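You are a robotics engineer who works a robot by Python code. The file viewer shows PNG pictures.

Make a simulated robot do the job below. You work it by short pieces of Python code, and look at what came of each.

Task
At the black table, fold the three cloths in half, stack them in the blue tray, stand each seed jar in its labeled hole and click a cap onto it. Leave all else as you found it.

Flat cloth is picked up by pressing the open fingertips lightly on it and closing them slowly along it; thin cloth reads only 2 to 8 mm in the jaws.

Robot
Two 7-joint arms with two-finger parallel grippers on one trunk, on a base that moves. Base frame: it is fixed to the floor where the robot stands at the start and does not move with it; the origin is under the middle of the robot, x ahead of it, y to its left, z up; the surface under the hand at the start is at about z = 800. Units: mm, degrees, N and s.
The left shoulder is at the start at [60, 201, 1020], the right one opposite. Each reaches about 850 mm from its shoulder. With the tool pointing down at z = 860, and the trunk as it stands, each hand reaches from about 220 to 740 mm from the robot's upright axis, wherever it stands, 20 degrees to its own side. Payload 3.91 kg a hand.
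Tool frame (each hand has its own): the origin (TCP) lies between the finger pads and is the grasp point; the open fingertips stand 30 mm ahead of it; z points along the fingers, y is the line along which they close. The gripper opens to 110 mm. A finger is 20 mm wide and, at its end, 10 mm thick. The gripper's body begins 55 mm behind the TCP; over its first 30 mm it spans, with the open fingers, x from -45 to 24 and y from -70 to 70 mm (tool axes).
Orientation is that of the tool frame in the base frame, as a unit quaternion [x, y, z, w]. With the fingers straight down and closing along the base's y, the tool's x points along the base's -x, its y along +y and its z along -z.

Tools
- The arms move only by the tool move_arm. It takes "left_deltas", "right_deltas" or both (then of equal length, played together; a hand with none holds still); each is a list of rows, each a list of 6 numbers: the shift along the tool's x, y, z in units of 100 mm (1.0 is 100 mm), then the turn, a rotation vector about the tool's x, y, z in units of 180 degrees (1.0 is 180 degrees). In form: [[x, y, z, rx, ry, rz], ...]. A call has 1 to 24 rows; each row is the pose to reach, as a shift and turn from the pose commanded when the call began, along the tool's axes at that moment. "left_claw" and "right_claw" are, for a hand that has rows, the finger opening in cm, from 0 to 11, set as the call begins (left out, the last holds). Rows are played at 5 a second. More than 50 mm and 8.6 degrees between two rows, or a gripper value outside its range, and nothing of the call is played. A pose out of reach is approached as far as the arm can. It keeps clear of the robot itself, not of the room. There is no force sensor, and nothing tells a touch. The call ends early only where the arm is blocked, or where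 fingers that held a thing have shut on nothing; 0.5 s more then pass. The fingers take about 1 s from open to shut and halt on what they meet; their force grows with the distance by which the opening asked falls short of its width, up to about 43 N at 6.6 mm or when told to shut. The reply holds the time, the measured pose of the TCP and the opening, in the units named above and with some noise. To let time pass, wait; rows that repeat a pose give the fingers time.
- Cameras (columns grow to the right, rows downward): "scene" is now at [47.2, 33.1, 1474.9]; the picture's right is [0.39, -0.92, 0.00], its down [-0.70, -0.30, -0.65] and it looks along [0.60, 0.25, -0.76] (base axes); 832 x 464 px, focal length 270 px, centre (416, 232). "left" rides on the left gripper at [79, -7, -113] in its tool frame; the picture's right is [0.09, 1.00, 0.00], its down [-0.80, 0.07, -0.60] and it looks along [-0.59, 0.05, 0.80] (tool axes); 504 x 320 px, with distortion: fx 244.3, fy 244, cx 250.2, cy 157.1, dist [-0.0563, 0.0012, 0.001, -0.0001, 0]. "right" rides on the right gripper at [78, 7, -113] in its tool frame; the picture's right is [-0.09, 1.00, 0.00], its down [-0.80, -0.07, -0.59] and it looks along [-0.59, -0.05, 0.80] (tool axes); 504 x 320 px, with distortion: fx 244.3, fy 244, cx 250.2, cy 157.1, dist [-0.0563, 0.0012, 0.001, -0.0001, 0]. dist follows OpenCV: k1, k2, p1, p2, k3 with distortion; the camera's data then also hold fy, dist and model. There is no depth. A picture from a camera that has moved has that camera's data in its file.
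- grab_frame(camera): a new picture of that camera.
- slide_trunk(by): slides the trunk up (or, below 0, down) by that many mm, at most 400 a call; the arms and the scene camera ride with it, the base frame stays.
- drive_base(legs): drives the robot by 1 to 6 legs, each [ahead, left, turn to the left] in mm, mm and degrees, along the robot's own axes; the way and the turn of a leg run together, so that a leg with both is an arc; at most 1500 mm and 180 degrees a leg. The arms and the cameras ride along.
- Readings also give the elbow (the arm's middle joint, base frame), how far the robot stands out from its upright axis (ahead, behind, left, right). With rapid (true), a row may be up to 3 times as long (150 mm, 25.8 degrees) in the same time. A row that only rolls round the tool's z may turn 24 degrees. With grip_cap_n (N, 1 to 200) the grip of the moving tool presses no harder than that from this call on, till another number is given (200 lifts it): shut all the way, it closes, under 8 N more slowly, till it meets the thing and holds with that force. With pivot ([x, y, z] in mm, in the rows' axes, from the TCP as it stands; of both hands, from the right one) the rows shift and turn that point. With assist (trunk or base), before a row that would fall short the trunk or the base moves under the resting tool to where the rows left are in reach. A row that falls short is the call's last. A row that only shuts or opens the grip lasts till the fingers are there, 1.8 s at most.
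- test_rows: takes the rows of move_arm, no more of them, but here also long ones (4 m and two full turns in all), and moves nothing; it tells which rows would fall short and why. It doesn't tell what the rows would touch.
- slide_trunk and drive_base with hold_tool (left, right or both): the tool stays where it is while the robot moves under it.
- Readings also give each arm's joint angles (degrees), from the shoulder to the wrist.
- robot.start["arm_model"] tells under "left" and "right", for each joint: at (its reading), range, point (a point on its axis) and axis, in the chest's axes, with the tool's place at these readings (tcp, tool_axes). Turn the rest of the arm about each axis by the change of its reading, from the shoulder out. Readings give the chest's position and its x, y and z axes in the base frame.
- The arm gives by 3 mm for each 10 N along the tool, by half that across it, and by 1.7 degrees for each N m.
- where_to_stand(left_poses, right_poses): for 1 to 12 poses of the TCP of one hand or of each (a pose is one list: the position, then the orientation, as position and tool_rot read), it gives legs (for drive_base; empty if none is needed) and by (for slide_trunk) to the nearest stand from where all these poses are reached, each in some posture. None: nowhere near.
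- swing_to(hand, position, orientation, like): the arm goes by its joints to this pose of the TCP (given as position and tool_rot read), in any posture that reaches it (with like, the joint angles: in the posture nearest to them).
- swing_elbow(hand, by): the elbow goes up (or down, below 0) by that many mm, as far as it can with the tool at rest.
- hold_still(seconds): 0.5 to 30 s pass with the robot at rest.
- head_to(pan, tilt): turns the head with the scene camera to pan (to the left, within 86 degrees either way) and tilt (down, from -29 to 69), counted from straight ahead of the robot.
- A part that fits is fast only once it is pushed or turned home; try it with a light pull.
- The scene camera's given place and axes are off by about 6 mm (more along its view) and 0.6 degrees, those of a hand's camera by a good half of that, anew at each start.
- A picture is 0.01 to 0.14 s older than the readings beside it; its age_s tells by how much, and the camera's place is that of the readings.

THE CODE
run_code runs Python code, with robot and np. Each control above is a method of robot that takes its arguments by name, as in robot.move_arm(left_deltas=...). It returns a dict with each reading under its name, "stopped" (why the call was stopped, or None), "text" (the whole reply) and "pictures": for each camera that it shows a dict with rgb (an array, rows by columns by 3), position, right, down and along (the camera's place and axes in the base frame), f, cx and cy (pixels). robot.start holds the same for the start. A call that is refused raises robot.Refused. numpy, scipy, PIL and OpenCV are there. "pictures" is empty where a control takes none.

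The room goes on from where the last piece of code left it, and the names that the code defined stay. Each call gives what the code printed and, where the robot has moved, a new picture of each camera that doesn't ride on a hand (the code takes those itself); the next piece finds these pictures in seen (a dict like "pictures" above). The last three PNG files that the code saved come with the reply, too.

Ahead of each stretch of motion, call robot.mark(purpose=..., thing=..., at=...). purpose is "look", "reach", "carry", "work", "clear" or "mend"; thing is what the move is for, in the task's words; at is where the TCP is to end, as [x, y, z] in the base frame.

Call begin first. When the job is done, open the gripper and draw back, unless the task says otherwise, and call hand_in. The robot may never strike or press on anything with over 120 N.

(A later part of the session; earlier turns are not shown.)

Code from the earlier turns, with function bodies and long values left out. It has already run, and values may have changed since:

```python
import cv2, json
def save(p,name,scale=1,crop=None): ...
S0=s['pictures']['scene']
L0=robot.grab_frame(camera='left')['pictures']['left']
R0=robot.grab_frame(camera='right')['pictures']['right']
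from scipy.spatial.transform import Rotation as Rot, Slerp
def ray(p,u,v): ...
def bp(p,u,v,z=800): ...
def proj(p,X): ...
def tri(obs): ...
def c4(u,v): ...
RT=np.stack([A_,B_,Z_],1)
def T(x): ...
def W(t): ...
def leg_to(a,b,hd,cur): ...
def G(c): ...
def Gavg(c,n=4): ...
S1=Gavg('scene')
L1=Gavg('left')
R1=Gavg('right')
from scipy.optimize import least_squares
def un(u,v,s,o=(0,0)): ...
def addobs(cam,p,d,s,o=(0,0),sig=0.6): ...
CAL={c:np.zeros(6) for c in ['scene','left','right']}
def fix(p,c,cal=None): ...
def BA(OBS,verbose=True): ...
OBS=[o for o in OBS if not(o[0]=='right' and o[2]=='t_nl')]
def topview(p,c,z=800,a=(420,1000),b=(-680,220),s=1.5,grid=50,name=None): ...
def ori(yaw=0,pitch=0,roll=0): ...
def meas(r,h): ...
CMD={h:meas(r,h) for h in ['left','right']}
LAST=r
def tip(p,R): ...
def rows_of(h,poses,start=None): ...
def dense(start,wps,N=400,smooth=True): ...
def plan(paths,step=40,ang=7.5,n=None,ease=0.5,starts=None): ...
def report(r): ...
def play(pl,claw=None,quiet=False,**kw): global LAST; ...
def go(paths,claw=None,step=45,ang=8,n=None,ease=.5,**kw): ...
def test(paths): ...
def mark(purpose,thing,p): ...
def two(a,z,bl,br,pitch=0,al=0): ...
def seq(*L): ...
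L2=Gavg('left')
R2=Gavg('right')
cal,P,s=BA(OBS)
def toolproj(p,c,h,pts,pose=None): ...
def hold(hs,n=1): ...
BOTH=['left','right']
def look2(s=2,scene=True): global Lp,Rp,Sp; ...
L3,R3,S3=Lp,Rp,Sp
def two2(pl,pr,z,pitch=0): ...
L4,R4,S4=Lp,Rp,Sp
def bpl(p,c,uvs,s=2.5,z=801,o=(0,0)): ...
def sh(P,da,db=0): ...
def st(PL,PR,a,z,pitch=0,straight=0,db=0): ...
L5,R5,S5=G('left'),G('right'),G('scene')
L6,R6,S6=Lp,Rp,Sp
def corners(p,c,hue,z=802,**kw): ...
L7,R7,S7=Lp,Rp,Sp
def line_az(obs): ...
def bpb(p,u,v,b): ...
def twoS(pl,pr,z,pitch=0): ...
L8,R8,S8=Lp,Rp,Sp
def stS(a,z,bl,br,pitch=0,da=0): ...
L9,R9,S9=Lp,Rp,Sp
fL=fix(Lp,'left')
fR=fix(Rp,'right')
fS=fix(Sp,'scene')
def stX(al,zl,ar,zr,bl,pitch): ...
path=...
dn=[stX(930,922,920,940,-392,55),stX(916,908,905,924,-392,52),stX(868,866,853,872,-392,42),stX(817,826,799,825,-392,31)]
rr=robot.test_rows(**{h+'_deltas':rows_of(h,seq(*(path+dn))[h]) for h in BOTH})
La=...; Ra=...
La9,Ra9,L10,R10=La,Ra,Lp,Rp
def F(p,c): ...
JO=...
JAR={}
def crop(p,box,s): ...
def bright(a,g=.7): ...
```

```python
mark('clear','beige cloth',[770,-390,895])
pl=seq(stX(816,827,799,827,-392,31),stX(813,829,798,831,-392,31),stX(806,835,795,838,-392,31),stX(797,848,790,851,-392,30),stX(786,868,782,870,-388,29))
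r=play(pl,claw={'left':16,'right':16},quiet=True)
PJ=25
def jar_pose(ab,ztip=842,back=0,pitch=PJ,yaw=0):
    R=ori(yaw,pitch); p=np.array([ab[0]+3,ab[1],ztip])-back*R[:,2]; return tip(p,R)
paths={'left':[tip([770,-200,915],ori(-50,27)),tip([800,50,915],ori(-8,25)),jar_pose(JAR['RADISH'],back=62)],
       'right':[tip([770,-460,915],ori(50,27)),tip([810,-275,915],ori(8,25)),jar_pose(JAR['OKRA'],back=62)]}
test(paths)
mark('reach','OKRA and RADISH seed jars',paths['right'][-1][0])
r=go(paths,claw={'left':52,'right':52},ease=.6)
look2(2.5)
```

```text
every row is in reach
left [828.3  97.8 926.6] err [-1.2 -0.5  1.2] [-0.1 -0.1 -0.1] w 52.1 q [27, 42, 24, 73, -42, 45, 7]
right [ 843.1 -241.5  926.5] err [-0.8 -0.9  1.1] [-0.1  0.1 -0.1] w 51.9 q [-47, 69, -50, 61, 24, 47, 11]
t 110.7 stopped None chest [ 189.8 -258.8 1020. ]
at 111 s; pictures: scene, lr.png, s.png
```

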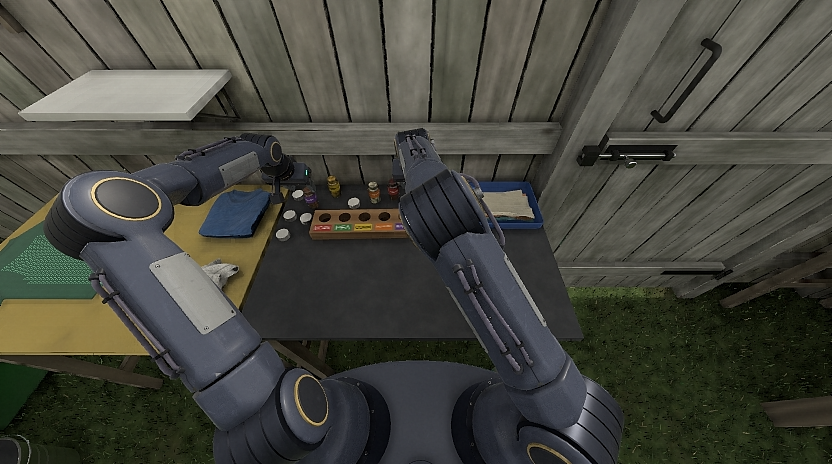

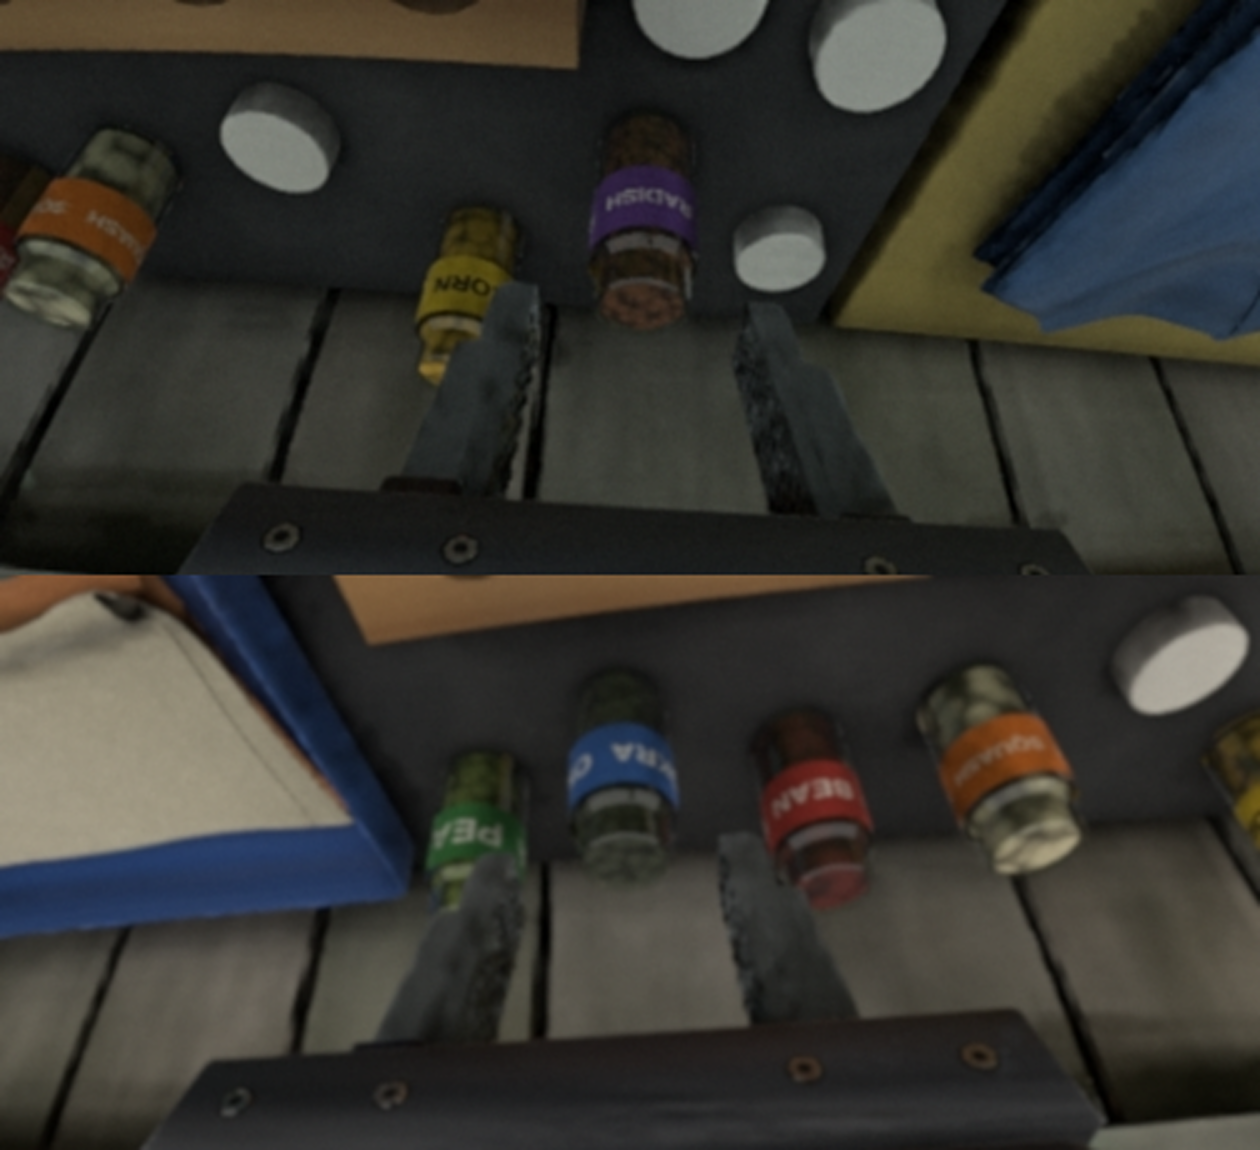

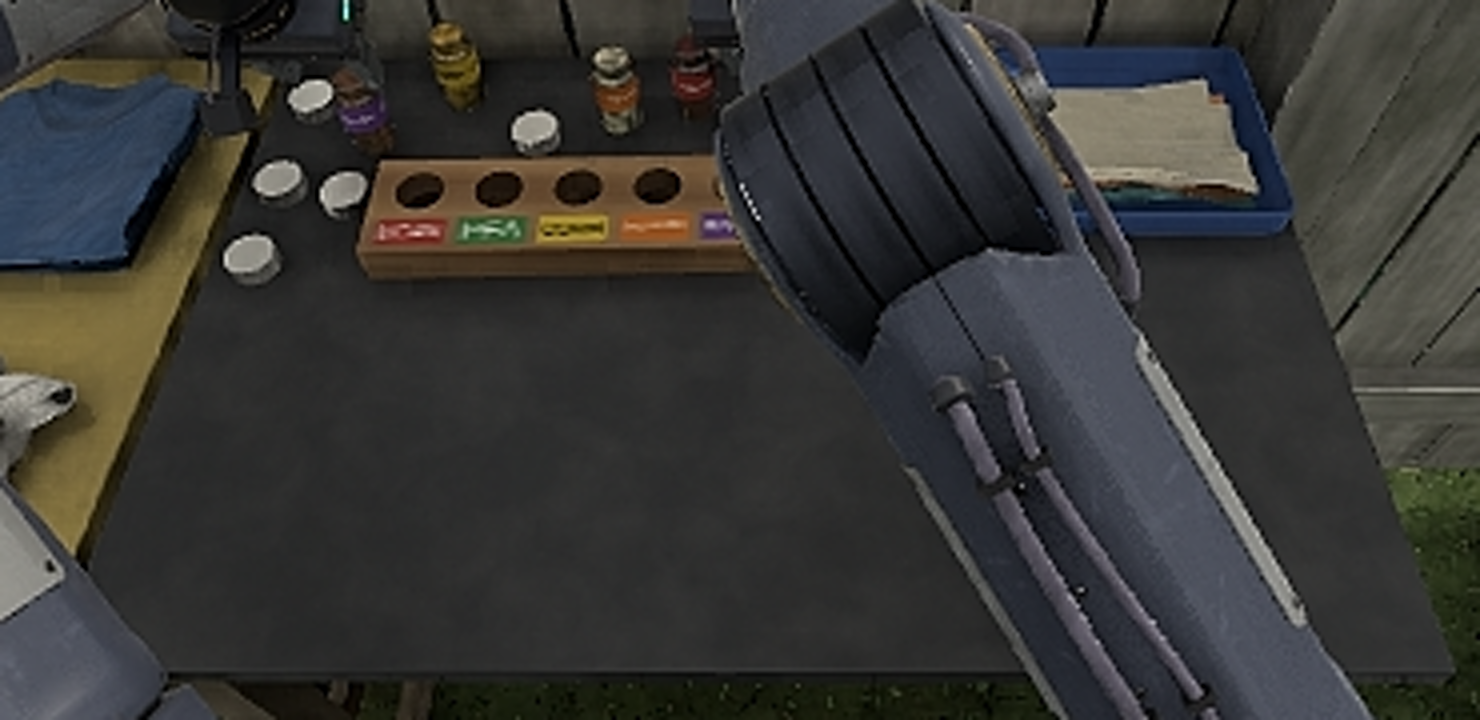

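```python
L11,R11,S11=Lp,Rp,Sp
from scipy.ndimage import map_coordinates, gaussian_filter
CIRC={k:np.array(T(P[k])) for k in P if k[0] in 'hc'}
RAD={'h':18.7,'c':19.0}
def circ_pts(C,r,ang): return (np.stack([C[0]+r*np.cos(ang),C[1]+r*np.sin(ang),np.full_like(ang,C[2])],1))@RT.T
def find_edges(p,c,k,C,r,rng=3.0,n=36,kind=None):
    kind=kind or k[0]
    q=fix(p,c); ang=np.arange(n)*2*np.pi/n
    d=W(C)-q['position']
    if d@q['along']<30 or np.hypot(d@q['right'],d@q['down'])>1.35*(d@q['along']): return np.zeros((0,2))
    uv=proj(q,circ_pts(C,r,ang)); t=proj(q,circ_pts(C,r,ang+.01))-uv; nn=np.stack([t[:,1],-t[:,0]],1); nn/=np.linalg.norm(nn,axis=1)[:,None]
    cen=proj(q,W(C))[0]; nn*=np.sign(((uv-cen)*nn).sum(1))[:,None]
    im=p['rgb'].astype(float); H,Wd=im.shape[:2]; s=np.arange(-rng-3,rng+3.01,.25); out=[]
    for i in range(n):
        pp=uv[i]+s[:,None]*nn[i]
        if pp.min()<1 or pp[:,0].max()>Wd-2 or pp[:,1].max()>H-2: continue
        pr=np.stack([map_coordinates(im[...,j],[pp[:,1],pp[:,0]],order=1) for j in range(3)],1)
        g=gaussian_filter(pr.mean(1),2.0); dg=np.gradient(g)*(1 if kind=='h' else -1)
        j=12+np.argmax(dg[12:-12])
        if j in (12,len(s)-13): continue
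        ins=pr[j-10];ou=pr[j+10]
        if kind=='h':
            if not(ou[0]>1.12*ou[1] and ou[1]>1.15*ou[2] and ou[0]<1.7*ou[1] and ins.mean()<.72*ou.mean() and ins[0]>1.1*ins[2]): continue
        else:
            if not(ins.min()>105 and ins.max()-ins.min()<28 and ou.mean()<.55*ins.mean()): continue
        y0,y1,y2=dg[j-1:j+2]; off=.5*(y0-y2)/(y0-2*y1+y2)
        out.append(uv[i]+(s[j]+off*.25)*nn[i])
    return np.array(out).reshape(-1,2)
def bpN(q,uv,z):
    if q.get('dist') is not None:
        K=np.array([[q['f'],0,q['cx']],[0,q['fy'],q['cy']],[0,0,1]]); xy=cv2.undistortPoints(uv.reshape(-1,1,2).astype(float),K,np.array(q['dist']))[:,0]
    else: xy=(uv-[q['cx'],q['cy']])/q['f']
    d=q['along']+xy[:,:1]*q['right']+xy[:,1:]*q['down']; return (q['position']+d*((z-q['position'][2])/d[:,2])[:,None])@RT
VIEWS=[('left',x) for x in [L0,L1,L2,L3,L5,L6,L7,L9,L10,L11]]+[('right',x) for x in [R0,R1,R2,R3,R4,R5,R9,R11]]+[('scene',x) for x in [S0,S1,S8,S11]]
def collect(rng):
    E=[]
    for c,p in VIEWS:
        for k,C in CIRC.items():
            e=find_edges(p,c,k,C,RAD[k[0]],rng if c!='scene' else 1.5)
            if len(e)>=12: E.append((c,p,k,e))
    return E
def BA2(E):
    global CIRC
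    names=sorted(CIRC); cl=sorted({o[2] for o in OBS if o[2][0] in 'bot'})
    hv=[p for c,p in VIEWS]
    x0=np.concatenate([CAL['scene'],CAL['left'],CAL['right'],[CIRC['h1'][2],CIRC['c1'][2],RAD['h'],RAD['c']]]+[CIRC[k][:2] for k in names]+[T(P[k])[:2] for k in cl]+[np.zeros(3*len(hv))])
    n1=22+2*len(names);n2=n1+2*len(cl); idx={id(p):i for i,p in enumerate(hv)}
    def f(x):
        cal={c:x[6*i:6*i+6] for i,c in enumerate(['scene','left','right'])}; r=[]; cache={}
        def cam(p,c):
            if id(p) not in cache:
                q=fix(p,c,cal)
                if id(p) in idx: q['position']=q['position']+x[n2+3*idx[id(p)]:n2+3*idx[id(p)]+3]
                cache[id(p)]=q
            return cache[id(p)]
        for c,p,k,e in E:
            q=cam(p,c); i=names.index(k); C=x[22+2*i:24+2*i]; z=x[18+(k[0]=='c')]; rad=x[20+(k[0]=='c')]
            X=bpN(q,e,z); dv=X[:,:2]-C; an=np.arctan2(dv[:,1],dv[:,0])
            Cc=np.r_[C,z]; u=proj(q,circ_pts(Cc,rad,an)); t=proj(q,circ_pts(Cc,rad,an+.01))-u; nn=np.stack([t[:,1],-t[:,0]],1); nn/=np.linalg.norm(nn,axis=1)[:,None]
            r.append(((e-u)*nn).sum(1)/(.9 if c!='scene' else 1.2))
        for c,p,k,uv,sig in OBS:
            if k in cl:
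                i=cl.index(k); r.append((proj(cam(p,c),W([*x[n1+2*i:n1+2*i+2],801]))[0]-uv)/sig)
        r+=[x[0:3]/[4,4,6],x[3:6]/.5]
        for j in (6,12): r+=[x[j:j+3]/[2.5,2.5,3.5],x[j+3:j+6]/.3]
        r.append(x[n2:]/.5)
        return np.concatenate(r)
    s=least_squares(f,x0,loss='soft_l1',max_nfev=15); x=s.x; sd=np.sqrt(np.diag(np.linalg.inv(s.jac.T@s.jac)))
    for i,c in enumerate(['scene','left','right']): CAL[c]=x[6*i:6*i+6].copy(); print(c,np.round(CAL[c],2).tolist(),np.round(sd[6*i:6*i+6],2).tolist())
    RAD['h'],RAD['c']=x[20:22]
    for i,k in enumerate(names): CIRC[k]=np.r_[x[22+2*i:24+2*i],x[18+(k[0]=='c')]]
    print('rms',np.sqrt(np.mean(s.fun**2)),'z,r',np.round(x[18:22],2).tolist(),np.round(sd[18:22],2).tolist(),len(E))
    return s
for rng in (3.5,2):
    E=collect(rng); s=BA2(E)
print(CIRC)
```

```text
scene [-6.48, 1.62, -7.18, -0.46, -0.29, -0.08] [1.6, 1.83, 0.96, 0.12, 0.1, 0.05]
left [-3.69, -4.12, 0.79, -0.28, 0.31, 0.03] [0.39, 0.43, 0.39, 0.06, 0.05, 0.04]
right [1.56, 0.24, -1.18, -0.75, -0.04, 0.14] [0.45, 0.57, 0.39, 0.1, 0.06, 0.05]
rms 0.3382641399546029 z,r [834.04, 815.72, 18.47, 18.85] [0.38, 0.42, 0.05, 0.04] 103
scene [-6.3, 1.63, -7.22, -0.46, -0.3, -0.08] [1.6, 1.83, 0.97, 0.12, 0.1, 0.05]
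left [-3.71, -4.05, 0.74, -0.26, 0.31, 0.03] [0.39, 0.43, 0.39, 0.05, 0.05, 0.04]
right [1.59, 0.38, -1.13, -0.71, -0.05, 0.14] [0.45, 0.57, 0.38, 0.1, 0.06, 0.05]
rms 0.2579004016405421 z,r [833.99, 815.78, 18.47, 18.84] [0.38, 0.42, 0.05, 0.04] 103
{'c1': array([906.3, 163.4, 815.8]), 'c2': array([810.4, 164.9, 815.8]), 'c3': array([798.8, 108.2, 815.8]), 'c4': array([733.3, 164.6, 815.8]), 'c5': array([868.8, -36.3, 815.8]), 'c6': array([ 731.8, -373.9,  815.8]), 'h1': array([781.9,  37.8, 834. ]), 'h2': array([783.5, -24.2, 834. ]), 'h3': array([785.2, -86. , 834. ]), 'h4': array([ 786.8, -147.9,  834. ]), 'h5': array([ 788.5, -210.1,  834. ]), 'h6': array([ 790.2, -272.1,  834. ])}
at 111 s; pictures: none, as the robot has not moved
```

```python
HUE={'RADISH':(268,25),'CORN':(52,14),'SQUASH':(25,12),'BEAN':(355,14),'OKRA':(215,20),'PEA':(130,28)}
def label_outline(q,ab,r,z1,z2,n=9,m=4):
    cam=T(q['position']); d=cam[:2]-ab[:2]; a0=np.arctan2(d[1],d[0]); hw=np.arccos(r/np.linalg.norm(d))
    def pt(an,z): return np.stack([ab[0]+r*np.cos(an),ab[1]+r*np.sin(an),z+0*an],1)@RT.T
    an=a0+np.linspace(-hw,hw,n+2)[1:-1]*.92; zz=np.linspace(z1,z2,m+2)[1:-1]
    X=np.vstack([pt(an,z1),pt(an,z2),pt(np.full(m,a0-hw),zz),pt(np.full(m,a0+hw),zz)])
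    X2=np.vstack([pt(an+.01,z1),pt(an-.01,z2),pt(np.full(m,a0-hw),zz-.1),pt(np.full(m,a0+hw),zz+.1)])
    u=proj(q,X);t=proj(q,X2)-u;nn=np.stack([t[:,1],-t[:,0]],1);nn/=np.linalg.norm(nn,axis=1)[:,None]
    c=proj(q,pt(np.array([a0]),(z1+z2)/2))[0]
    if np.sum(((u-c)*nn).sum(1))<0: nn=-nn
    return u,nn
def label_edges(p,c,k,ab,r,z1,z2,rng=3):
    q=fix(p,c); d=W([ab[0],ab[1],z1])-q['position']
    if d@q['along']<30 or np.hypot(d@q['right'],d@q['down'])>1.3*(d@q['along']): return None
    u,nn=label_outline(q,ab,r,z1,z2); im=p['rgb'].astype(float);H,Wd=im.shape[:2]; s=np.arange(-rng-3,rng+3.01,.25); idx=[];pts=[]
    for i in range(len(u)):
        pp=u[i]+s[:,None]*nn[i]
        if pp.min()<1 or pp[:,0].max()>Wd-2 or pp[:,1].max()>H-2: continue
        pr=np.stack([map_coordinates(im[...,j],[pp[:,1],pp[:,0]],order=1) for j in range(3)],1)
        hsv=cv2.cvtColor((pr[None]/255).astype(np.float32),cv2.COLOR_RGB2HSV)[0]
        ok=(np.abs((hsv[:,0]-HUE[k][0]+180)%360-180)<HUE[k][1])&(hsv[:,1]>.42)
        if ok[:len(s)//2].sum()<5: continue
        col=np.median(pr[:len(s)//2][ok[:len(s)//2]],0); w=col-col.mean()*.8; w/=w@col
        g=gaussian_filter(pr@w,2); dg=-np.gradient(g); j=10+np.argmax(dg[10:-10])
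        if j in(10,len(s)-11) or g[j-9]-g[j+9]<.3 or g[j-9]<.6: continue
        y0,y1,y2=dg[j-1:j+2]; idx.append(i);pts.append(u[i]+(s[j]+.125*(y0-y2)/(y0-2*y1+y2))*nn[i])
    return (q,np.array(idx),np.array(pts)) if len(idx)>=10 else None
JG=np.array([17.,836,857])
JV=[('left',x) for x in [L3,L5,L9,L11]]+[('right',x) for x in [R3,R5,R9,R11]]
def fit_jars(JV,names,rng,freeG=True):
    global JG
    E=[(k,label_edges(p,c,k,JAR[k],*JG,rng)) for c,p in JV for k in names];E=[e for e in E if e[1] is not None]
    def f(x):
        r=[]
        for k,(q,idx,pts) in E:
            i=names.index(k);u,nn=label_outline(q,x[3+2*i:5+2*i],*x[:3]); r.append(((pts-u[idx])*nn[idx]).sum(1)/.5)
        r.append((x-x0)/np.r_[[5,5,5] if freeG else [.01]*3,[5]*(len(x)-3)]); return np.concatenate(r)
    x0=np.concatenate([JG]+[JAR[k][:2] for k in names]); s=least_squares(f,x0,loss='soft_l1'); JG=s.x[:3]
    for i,k in enumerate(names): JAR[k]=np.r_[s.x[3+2*i:5+2*i],875]
    print('rms',np.sqrt(np.mean(s.fun**2)),JG,{k:(JAR[k][:2],sum(e[0]==k for e in E)) for k in names})
for rng in (5,3,2): fit_jars(JV,list(JAR),rng)
def overlay(p,c,box,s,circles,g=.7):
    im=bright(crop(p,box,s),g).copy();q=fix(p,c)
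    for C,r,col in circles:
        uv=(proj(q,circ_pts(np.array(C,float),r,np.linspace(0,2*np.pi,48)))-box[:2]+.5)*s-.5
        for u in uv: cv2.circle(im,(int(round(u[0])),int(round(u[1]))),1,col,-1)
    return im
def jm(ab,dz=0): return [([ab[0],ab[1],z+dz],r,(0,255,255)) for z,r in [(800,JG[0]),(JG[1],JG[0]),(JG[2],JG[0]),(875,15)]]
save(np.hstack([overlay(L11,'left',(220,35,300,145),8,jm(JAR['RADISH'])),overlay(R11,'right',(210,25,290,135),8,jm(JAR['OKRA']))]),'z.png')
save(bright(np.hstack([crop(L11,(220,35,300,145),8),crop(R11,(360,25,440,135),8)]),.6),'z2.png')
```

```text
rms 2.9985236849845163 [ 18.5 833.5 859.7] {'RADISH': (array([864.2, 100. ]), 4), 'CORN': (array([916.2,  32.8]), 5), 'SQUASH': (array([ 887.8, -106.2]), 5), 'BEAN': (array([ 902.7, -170.8]), 3), 'OKRA': (array([ 879. , -240.7]), 3), 'PEA': (array([ 918.3, -297.2]), 1)}
rms 0.9007329457794138 [ 18.6 833.4 859.6] {'RADISH': (array([863.5, 100.4]), 3), 'CORN': (array([916.2,  32.9]), 5), 'SQUASH': (array([ 887.9, -106.1]), 5), 'BEAN': (array([ 902.8, -170.7]), 3), 'OKRA': (array([ 879. , -240.7]), 3), 'PEA': (array([ 918.3, -297.2]), 0)}
rms 0.845112697200128 [ 18.6 833.4 859.7] {'RADISH': (array([863.5, 100.4]), 4), 'CORN': (array([916.2,  32.9]), 5), 'SQUASH': (array([ 887.9, -106.1]), 5), 'BEAN': (array([ 902.8, -170.7]), 3), 'OKRA': (array([ 879.1, -240.8]), 3), 'PEA': (array([ 918.3, -297.2]), 0)}
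at 111 s; pictures: z.png, z2.png
```

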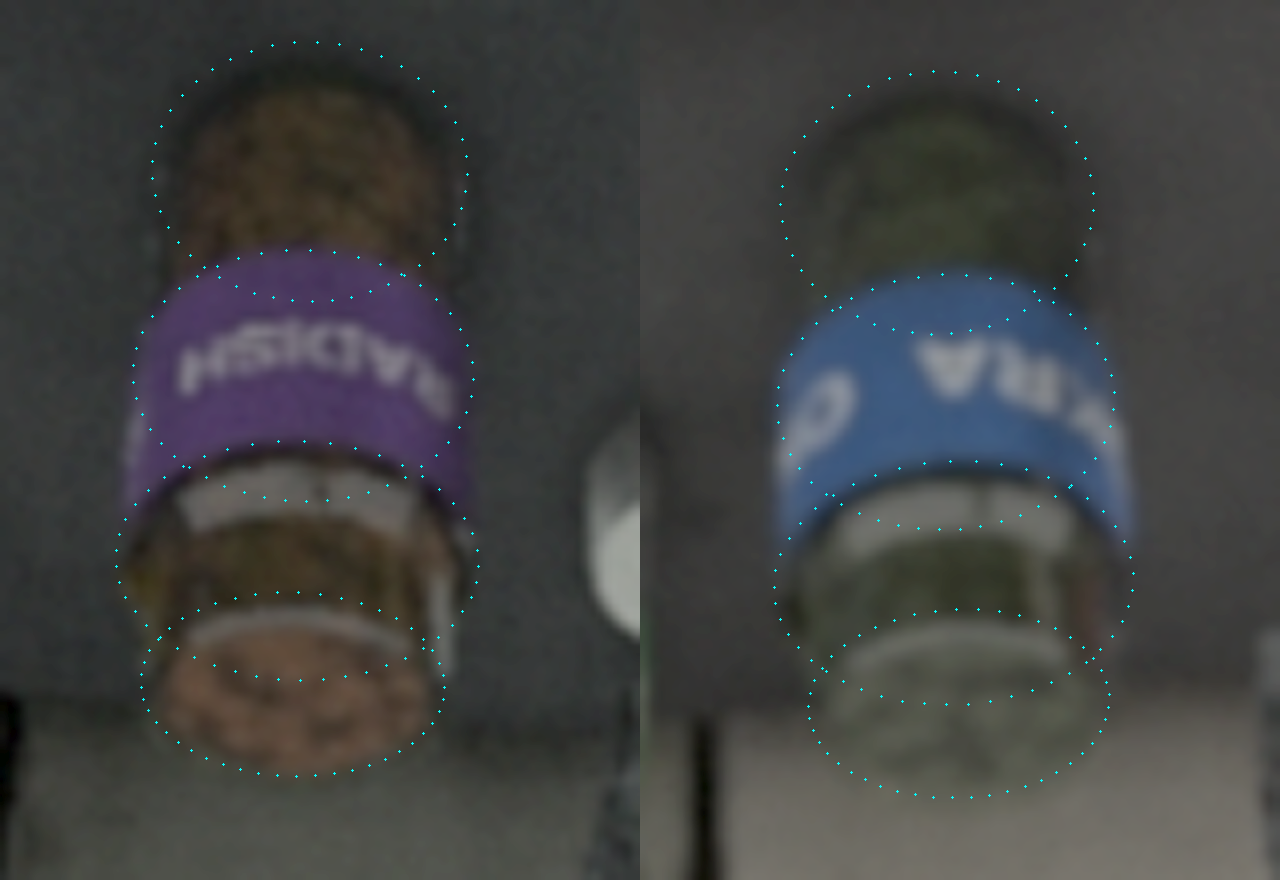

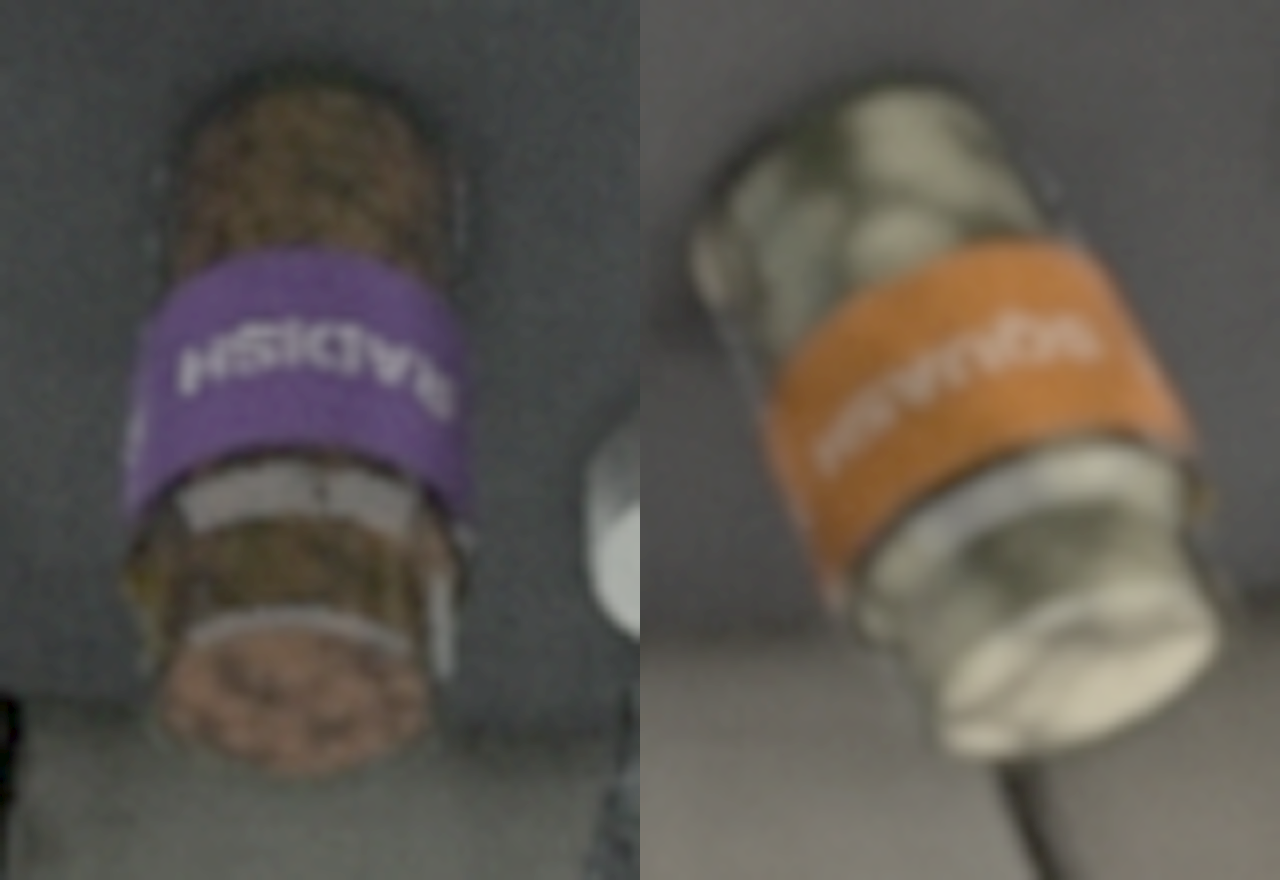

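```python
def look1(h,n=3):
    global Hp
    Hp=Gavg(h,n); return Hp
def bias(h): return meas(LAST,h)[0]-CMD[h][0]
def shift(pose,d): return (pose[0]+np.array(d,float),pose[1])
h='right'; k='OKRA'
gp=shift(jar_pose(JAR[k]),-bias(h))
mark('reach','OKRA seed jar',gp[0])
r=go({h:[gp]},step=22,ease=1)
r=play(hold([h]),claw={h:0},grip_cap_n=18)
look1(h)
save(overlay(Hp,h,(170,30,330,200),6,jm(JAR[k])),'z.png')
```

```text
left [828.2  97.5 926.6] err [-1.2 -0.8  1.2] [-0.1 -0.1 -0.1] w 52.1 q [27, 42, 24, 73, -42, 44, 7]
right [ 869.9 -241.   869.1] err [-0.3 -1.1  1. ] [-0.1  0.1 -0.1] w 51.9 q [-41, 76, -48, 54, 25, 44, 12]
t 111.9 stopped None chest [ 189.9 -258.8 1020. ]
left [828.3  97.6 926.6] err [-1.2 -0.7  1.2] [-0.1 -0.1 -0.1] w 52.1 q [27, 42, 24, 73, -42, 45, 7]
right [ 869.7 -240.5  869.4] err [-0.5 -0.6  1.3] [ 0.1  0.1 -0. ] w 34.8 q [-41, 76, -48, 54, 25, 44, 12]
t 113.5 stopped None chest [ 189.9 -258.8 1020. ]
at 114 s; pictures: scene, z.png
```

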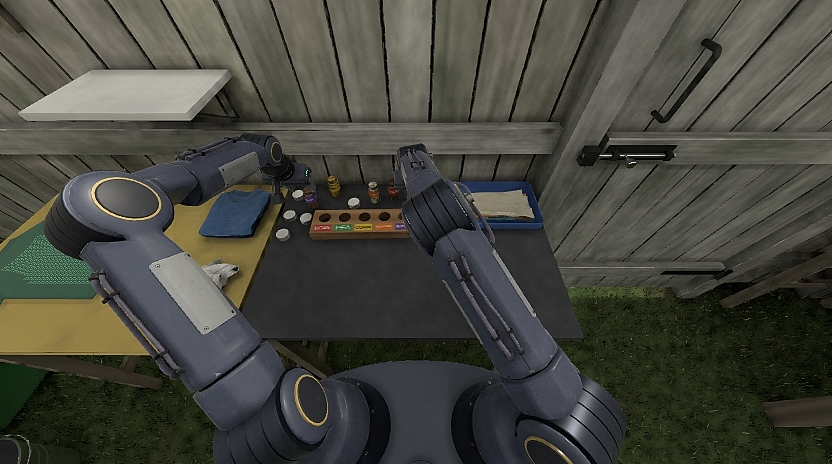

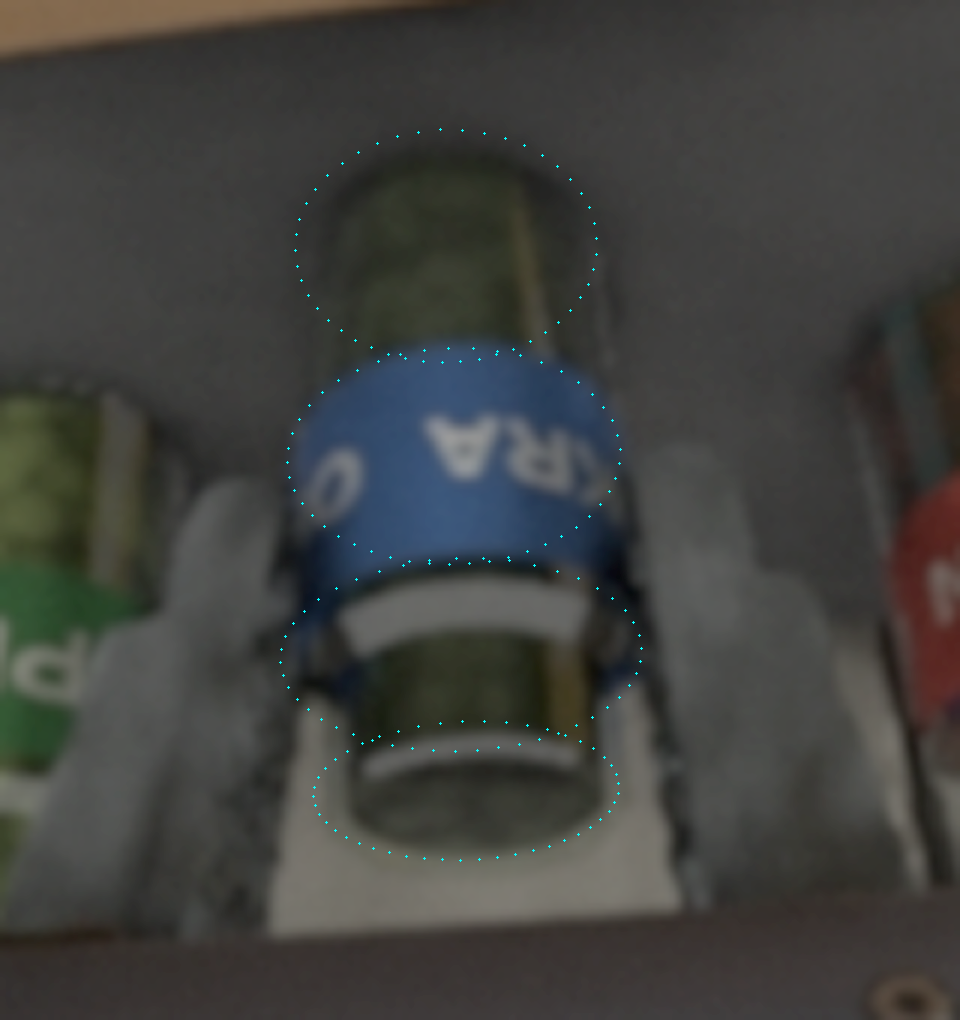

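```python
HELD={}
def set_held(h,base):   # base: point of the thing (table frame) while it still stands; kept in tool frame
    p,R=meas(LAST,h); base=np.array(base,float); base=base-R[:,1]*((base-p)@R[:,1]); HELD[h]=(R.T@(base-p),R.T.copy())
def held_at(h,pos,yaw=0):
    o,Rr=HELD[h]; R=Rot.from_euler('z',yaw,degrees=True).as_matrix()@Rr.T; return (np.array(pos,float)-R@o,R)
def held_now(h):
    p,R=meas(LAST,h); return p+R@HELD[h][0], R@HELD[h][1][:,2]
def cmd_for(h,pose):   # compensate the standing offset between command and reading
    p,R=meas(LAST,h); return (pose[0]-(p-CMD[h][0]), CMD[h][1]@R.T@pose[1])
def fit_circle(p,c,k,C,r=None,rng=2.5,kind=None):
    C=np.array(C,float); r=r or RAD[k[0]]; q=fix(p,c)
    for _ in range(2):
        e=find_edges(p,c,k,C,r,rng,n=72,kind=kind)
        if len(e)<8: return None,0
        X=bpN(q,e,C[2])[:,:2]
        s=least_squares(lambda x:np.r_[(np.linalg.norm(X-x,axis=1)-r)/.3,(x-C[:2])/3],C[:2],loss='soft_l1'); C=np.r_[s.x,C[2]]
    return C,len(e)
set_held(h,[*JAR[k][:2],800])
H6=CIRC['h6']
wp=[held_at(h,x) for x in ([875,-242,826],[836,-257,850],[H6[0],H6[1],847],[H6[0],H6[1],840])]
wp=[cmd_for(h,w) for w in wp]
mark('carry','OKRA seed jar',held_at(h,[H6[0],H6[1],805])[0])
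r=go({h:wp},step=25,ease=.8)
look1(h); b0,ax=held_now(h); print(b0,ax)
for kk in ['h4','h5','h6']: print(kk,fit_circle(Hp,h,kk,CIRC[kk]),CIRC[kk])
save(overlay(Hp,h,(170,10,330,180),6,jm(b0,b0[2]-800)+[(H6,18.5,(255,0,0))]),'z.png')
save(Hp,'r.png',2)
```

```text
left [828.5  97.6 926.4] err [-1.  -0.7  1. ] [-0.1 -0.1 -0.1] w 52.1 q [27, 42, 24, 73, -42, 44, 7]
right [ 780.6 -273.   909.3] err [-0.7 -1.3  1.2] [ 0.   0.2 -0.1] w 34.8 q [-54, 61, -50, 83, 25, 35, 6]
t 115.7 stopped None chest [ 189.8 -258.8 1020.5]
[ 790.  -273.   839.9] [0. 0. 1.]
h4 (array([ 786.8, -148.3,  834. ]), 72) [ 786.8 -147.9  834. ]
h5 (array([ 788.5, -210. ,  834. ]), 72) [ 788.5 -210.1  834. ]
h6 (array([ 790.1, -271.7,  834. ]), 47) [ 790.2 -272.1  834. ]
at 116 s; pictures: scene, z.png, r.png
```

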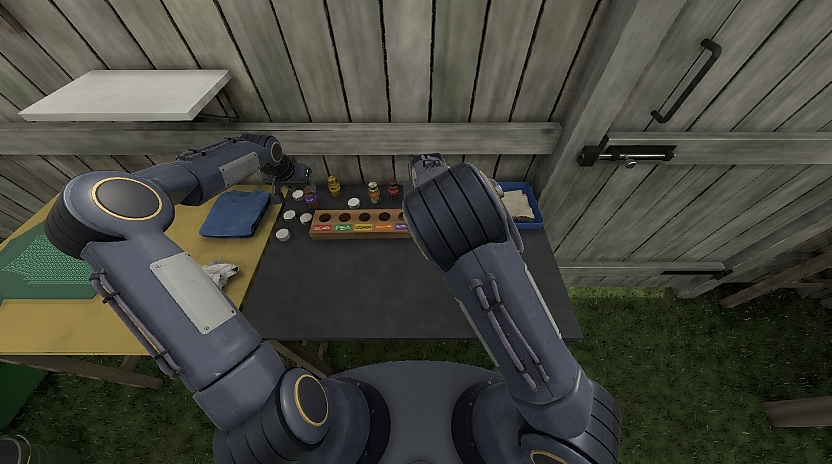

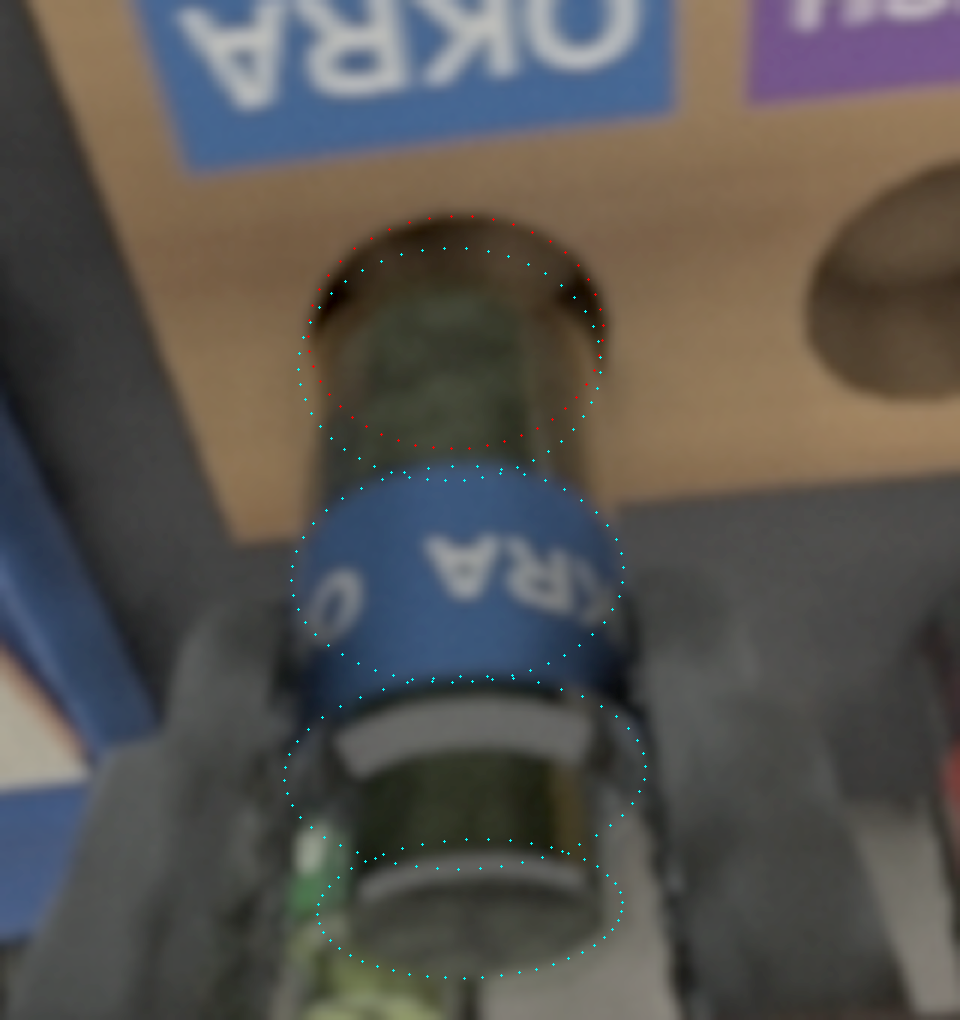

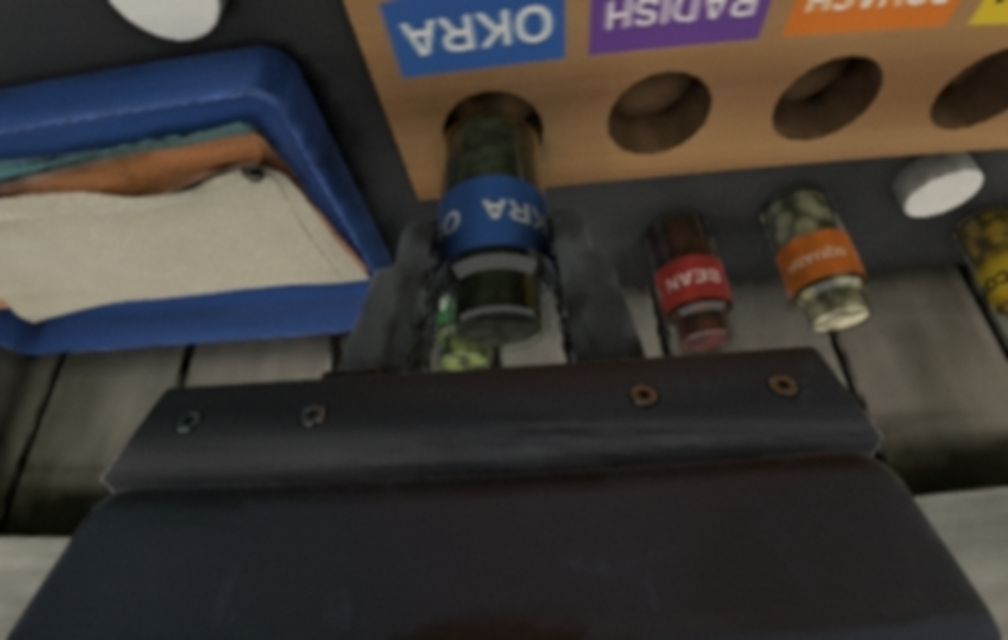

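```python
R12=Hp
H5=CIRC['h5']
save(overlay(Hp,h,(295,25,365,85),12,[(H5,18.5,(255,0,0)),([H5[0],H5[1],804],18.5,(0,255,0)),([H5[0],H5[1],810],18.5,(0,255,255))]),'z.png')
tg=cmd_for(h,held_at(h,[H6[0],H6[1]+.1,836])); tg2=shift(tg,[0,0,-20])
r=play({h:[tg,shift(tg,[0,0,-4]),shift(tg,[0,0,-9]),shift(tg,[0,0,-15]),tg2]})
print(held_now(h)); look1(h); save(Hp,'r.png',2)
```

```text
left [828.3  97.6 926.6] err [-1.2 -0.7  1.2] [-0.1 -0.1 -0.1] w 52.1 q [27, 42, 24, 73, -42, 44, 7]
right [ 780.9 -271.8  885.3] err [-0.6 -1.   1.1] [ 0.   0.2 -0.1] w 34.8 q [-52, 63, -48, 83, 26, 32, 6]
t 117.0 stopped None chest [ 189.7 -258.9 1020.5]
(array([ 790.3, -271.7,  815.9]), array([-0., -0.,  1.]))
at 117 s; pictures: scene, z.png, r.png
```

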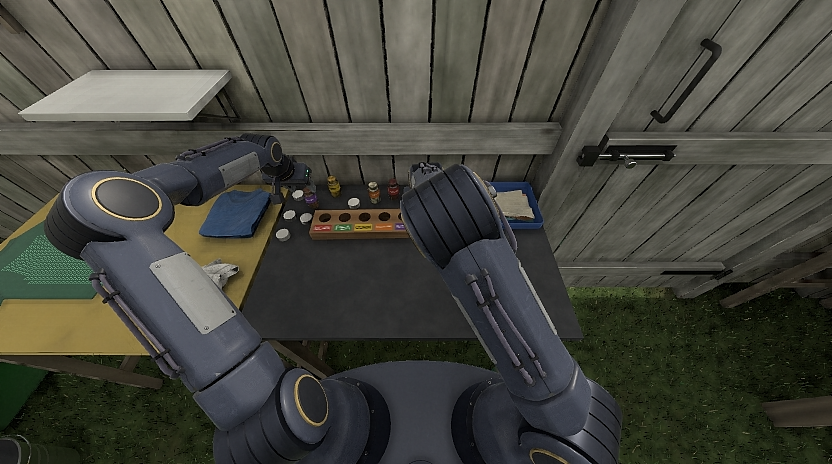

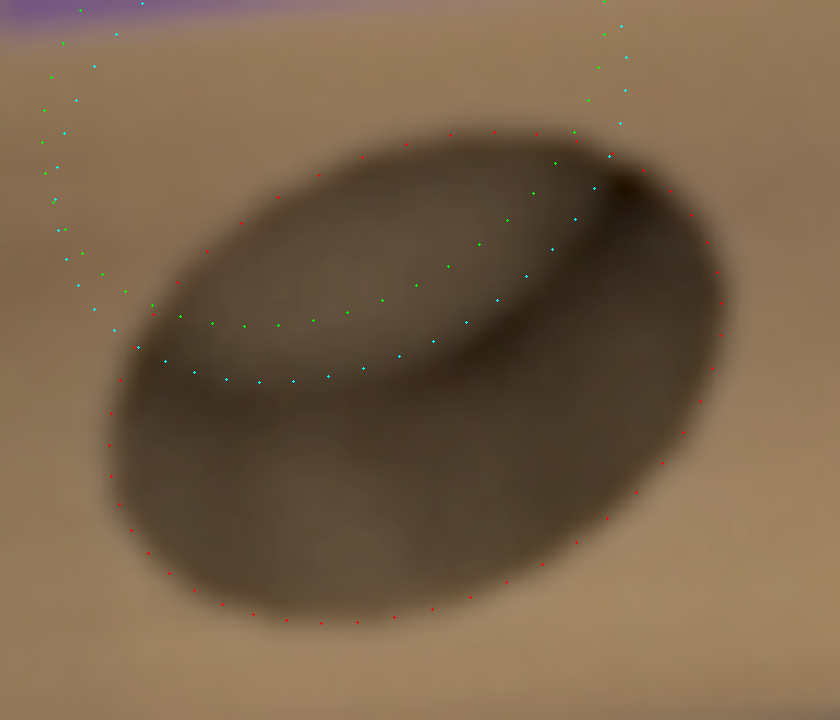

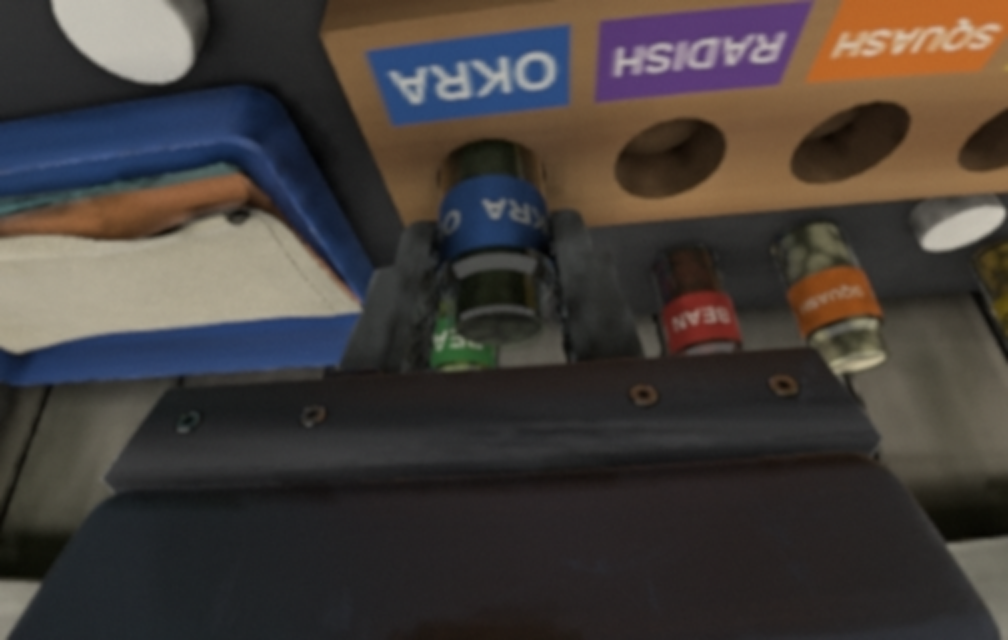

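```python
r=play({h:[shift(tg,[0,0,-25]),shift(tg,[0,0,-27.5])]}); print(held_now(h))
if held_now(h)[0][2]>809:
    mark('clear','OKRA seed jar',[690,-500,925])
    r=play(hold([h]),claw={h:48},quiet=True)
    p0=CMD['right']
    k='RADISH'; gp=shift(jar_pose(JAR[k]),-bias('left'))
    pl=plan({'right':[shift(p0,[-22,0,52]),tip([735,-360,925],ori(0,18)),tip([695,-500,900],ori(0,10))]},step=40,ease=.7)
    n=len(pl['right']); pL=plan({'left':[gp]},n=n,ease=1)
    mark('reach','RADISH seed jar',gp[0])
    r=play({'right':pl['right'],'left':pL['left']})
    h='left'
    r=play(hold([h]),claw={h:0},grip_cap_n=18)
    look1(h); save(overlay(Hp,h,(180,30,340,200),5,jm(JAR[k])),'z.png')
```

```text
left [828.2  97.5 926.7] err [-1.3 -0.8  1.3] [-0.1 -0.1 -0.1] w 52.1 q [27, 42, 24, 73, -42, 44, 7]
right [ 781.  -272.   879.3] err [-0.6 -1.1  2.6] [-0.   0.  -0.1] w 34.8 q [-52, 64, -48, 83, 26, 31, 6]
t 117.5 stopped None chest [ 189.5 -258.9 1020.6]
(array([ 790.5, -271.8,  809.9]), array([-0.,  0.,  1.]))
left [854.4  99.8 869.4] err [-0.6 -1.3  1.4] [-0.1 -0.1 -0.1] w 52.1 q [26, 50, 22, 67, -43, 41, 6]
right [ 689.5 -500.3  930.2] err [-0.2 -0.3  0.7] [ 0.  -0.1 -0.2] w 47.7 q [-39, 38, -55, 99, 16, 44, -18]
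t 121.9 stopped None chest [ 189.6 -259.5 1019.2]
left [854.2 100.1 869.1] err [-0.8 -1.   1.1] [ 0.2  0.2 -0.1] w 34.8 q [26, 50, 22, 67, -43, 42, 6]
right [ 689.5 -500.4  930.4] err [-0.3 -0.4  0.9] [ 0.1 -0.1 -0. ] w 47.7 q [-39, 38, -55, 99, 16, 44, -18]
t 124.1 stopped None chest [ 189.6 -259.5 1019.2]
at 124 s; pictures: scene, z.png
```

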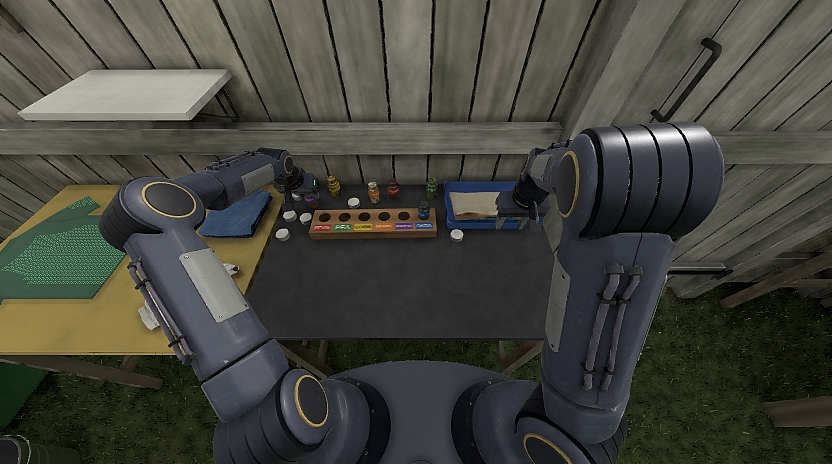

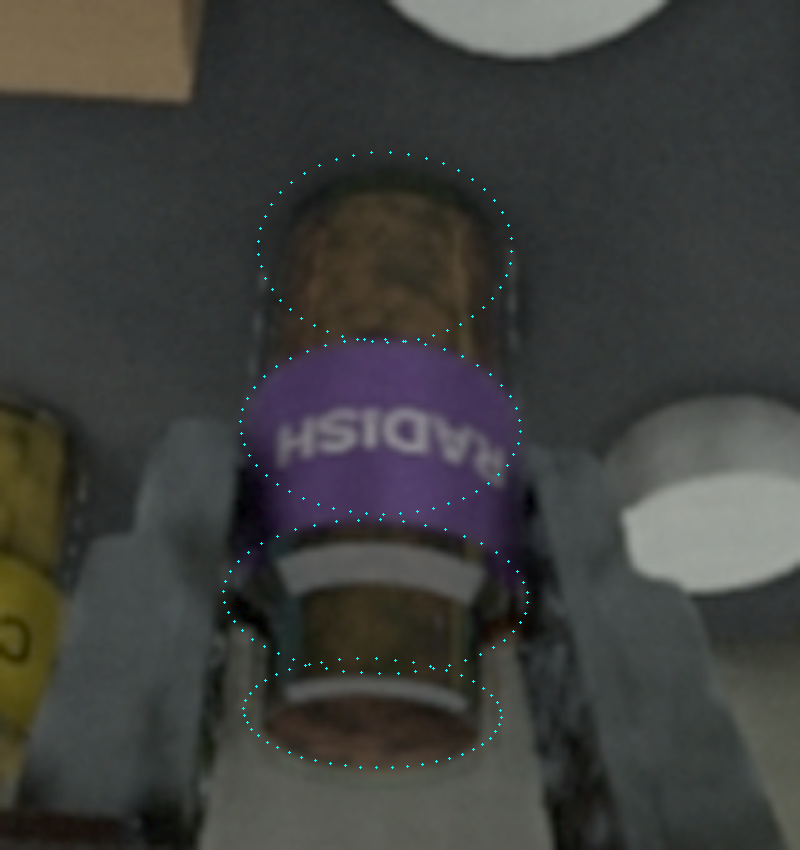

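```python
HOLE={'BEAN':'h1','PEA':'h2','CORN':'h3','SQUASH':'h4','RADISH':'h5','OKRA':'h6'}
def carry_jar(h,k,via,step=40):
    Hh=CIRC[HOLE[k]]
    wp=[cmd_for(h,held_at(h,x)) for x in via+[[Hh[0],Hh[1],848],[Hh[0],Hh[1],840]]]
    mark('carry',k+' seed jar',held_at(h,[Hh[0],Hh[1],810])[0])
    r=go({h:wp},step=step,ease=.85)
    look1(h); b0,ax=held_now(h); print('jar',b0,np.round(ax,3).tolist())
    for kk in HOLE.values():
        C,n=fit_circle(Hp,h,kk,CIRC[kk])
        if n>25: print(kk,C-CIRC[kk],n)
    save(overlay(Hp,h,(180,10,340,180),5,jm(b0,b0[2]-800)+[(Hh,18.5,(255,0,0))]),'z.png')
def insert_jar(h,k,d=(0,0)):
    Hh=CIRC[HOLE[k]]
    tg=cmd_for(h,held_at(h,[Hh[0]+d[0],Hh[1]+d[1],836]))
    e0=bias(h)[2]
    r=play({h:[tg,shift(tg,[0,0,-4]),shift(tg,[0,0,-9])]},quiet=True); print('in',held_now(h)[0],bias(h))
    if bias(h)[2]-e0>1.5: print('BLOCKED'); return False
    r=play({h:[shift(tg,[0,0,-17]),shift(tg,[0,0,-24]),shift(tg,[0,0,-27.2])]},quiet=True); print('down',held_now(h)[0],bias(h),r[h+'_grip_width'])
    return held_now(h)[0][2]<811.5
set_held(h,[*JAR[k][:2],800])
carry_jar(h,k,[[858,98,832],[820,55,862],[792,-130,864]])
```

```text
left [ 779.2 -210.5  909.8] err [-0.8 -1.3  1.8] [-0.2 -0.1  0. ] w 34.8 q [-12, 47, 13, 87, -58, 43, 58]
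right [ 689.4 -501.1  930.2] err [-0.4 -1.1  0.7] [ 0.1 -0.1 -0. ] w 47.7 q [-39, 38, -55, 99, 16, 44, -18]
t 127.6 stopped None chest [ 189.5 -260.3 1020. ]
jar [ 788.9 -210.7  840.7] [-0.005, 0.006, 1.0]
h2 [-0.4 -0.1  0. ] 51
h3 [-0.5  0.2  0. ] 72
h4 [-0.3  0.2  0. ] 72
h5 [-0.7  0.6  0. ] 48
h6 [-0.6  0.4  0. ] 32
at 128 s; pictures: scene, z.png
```

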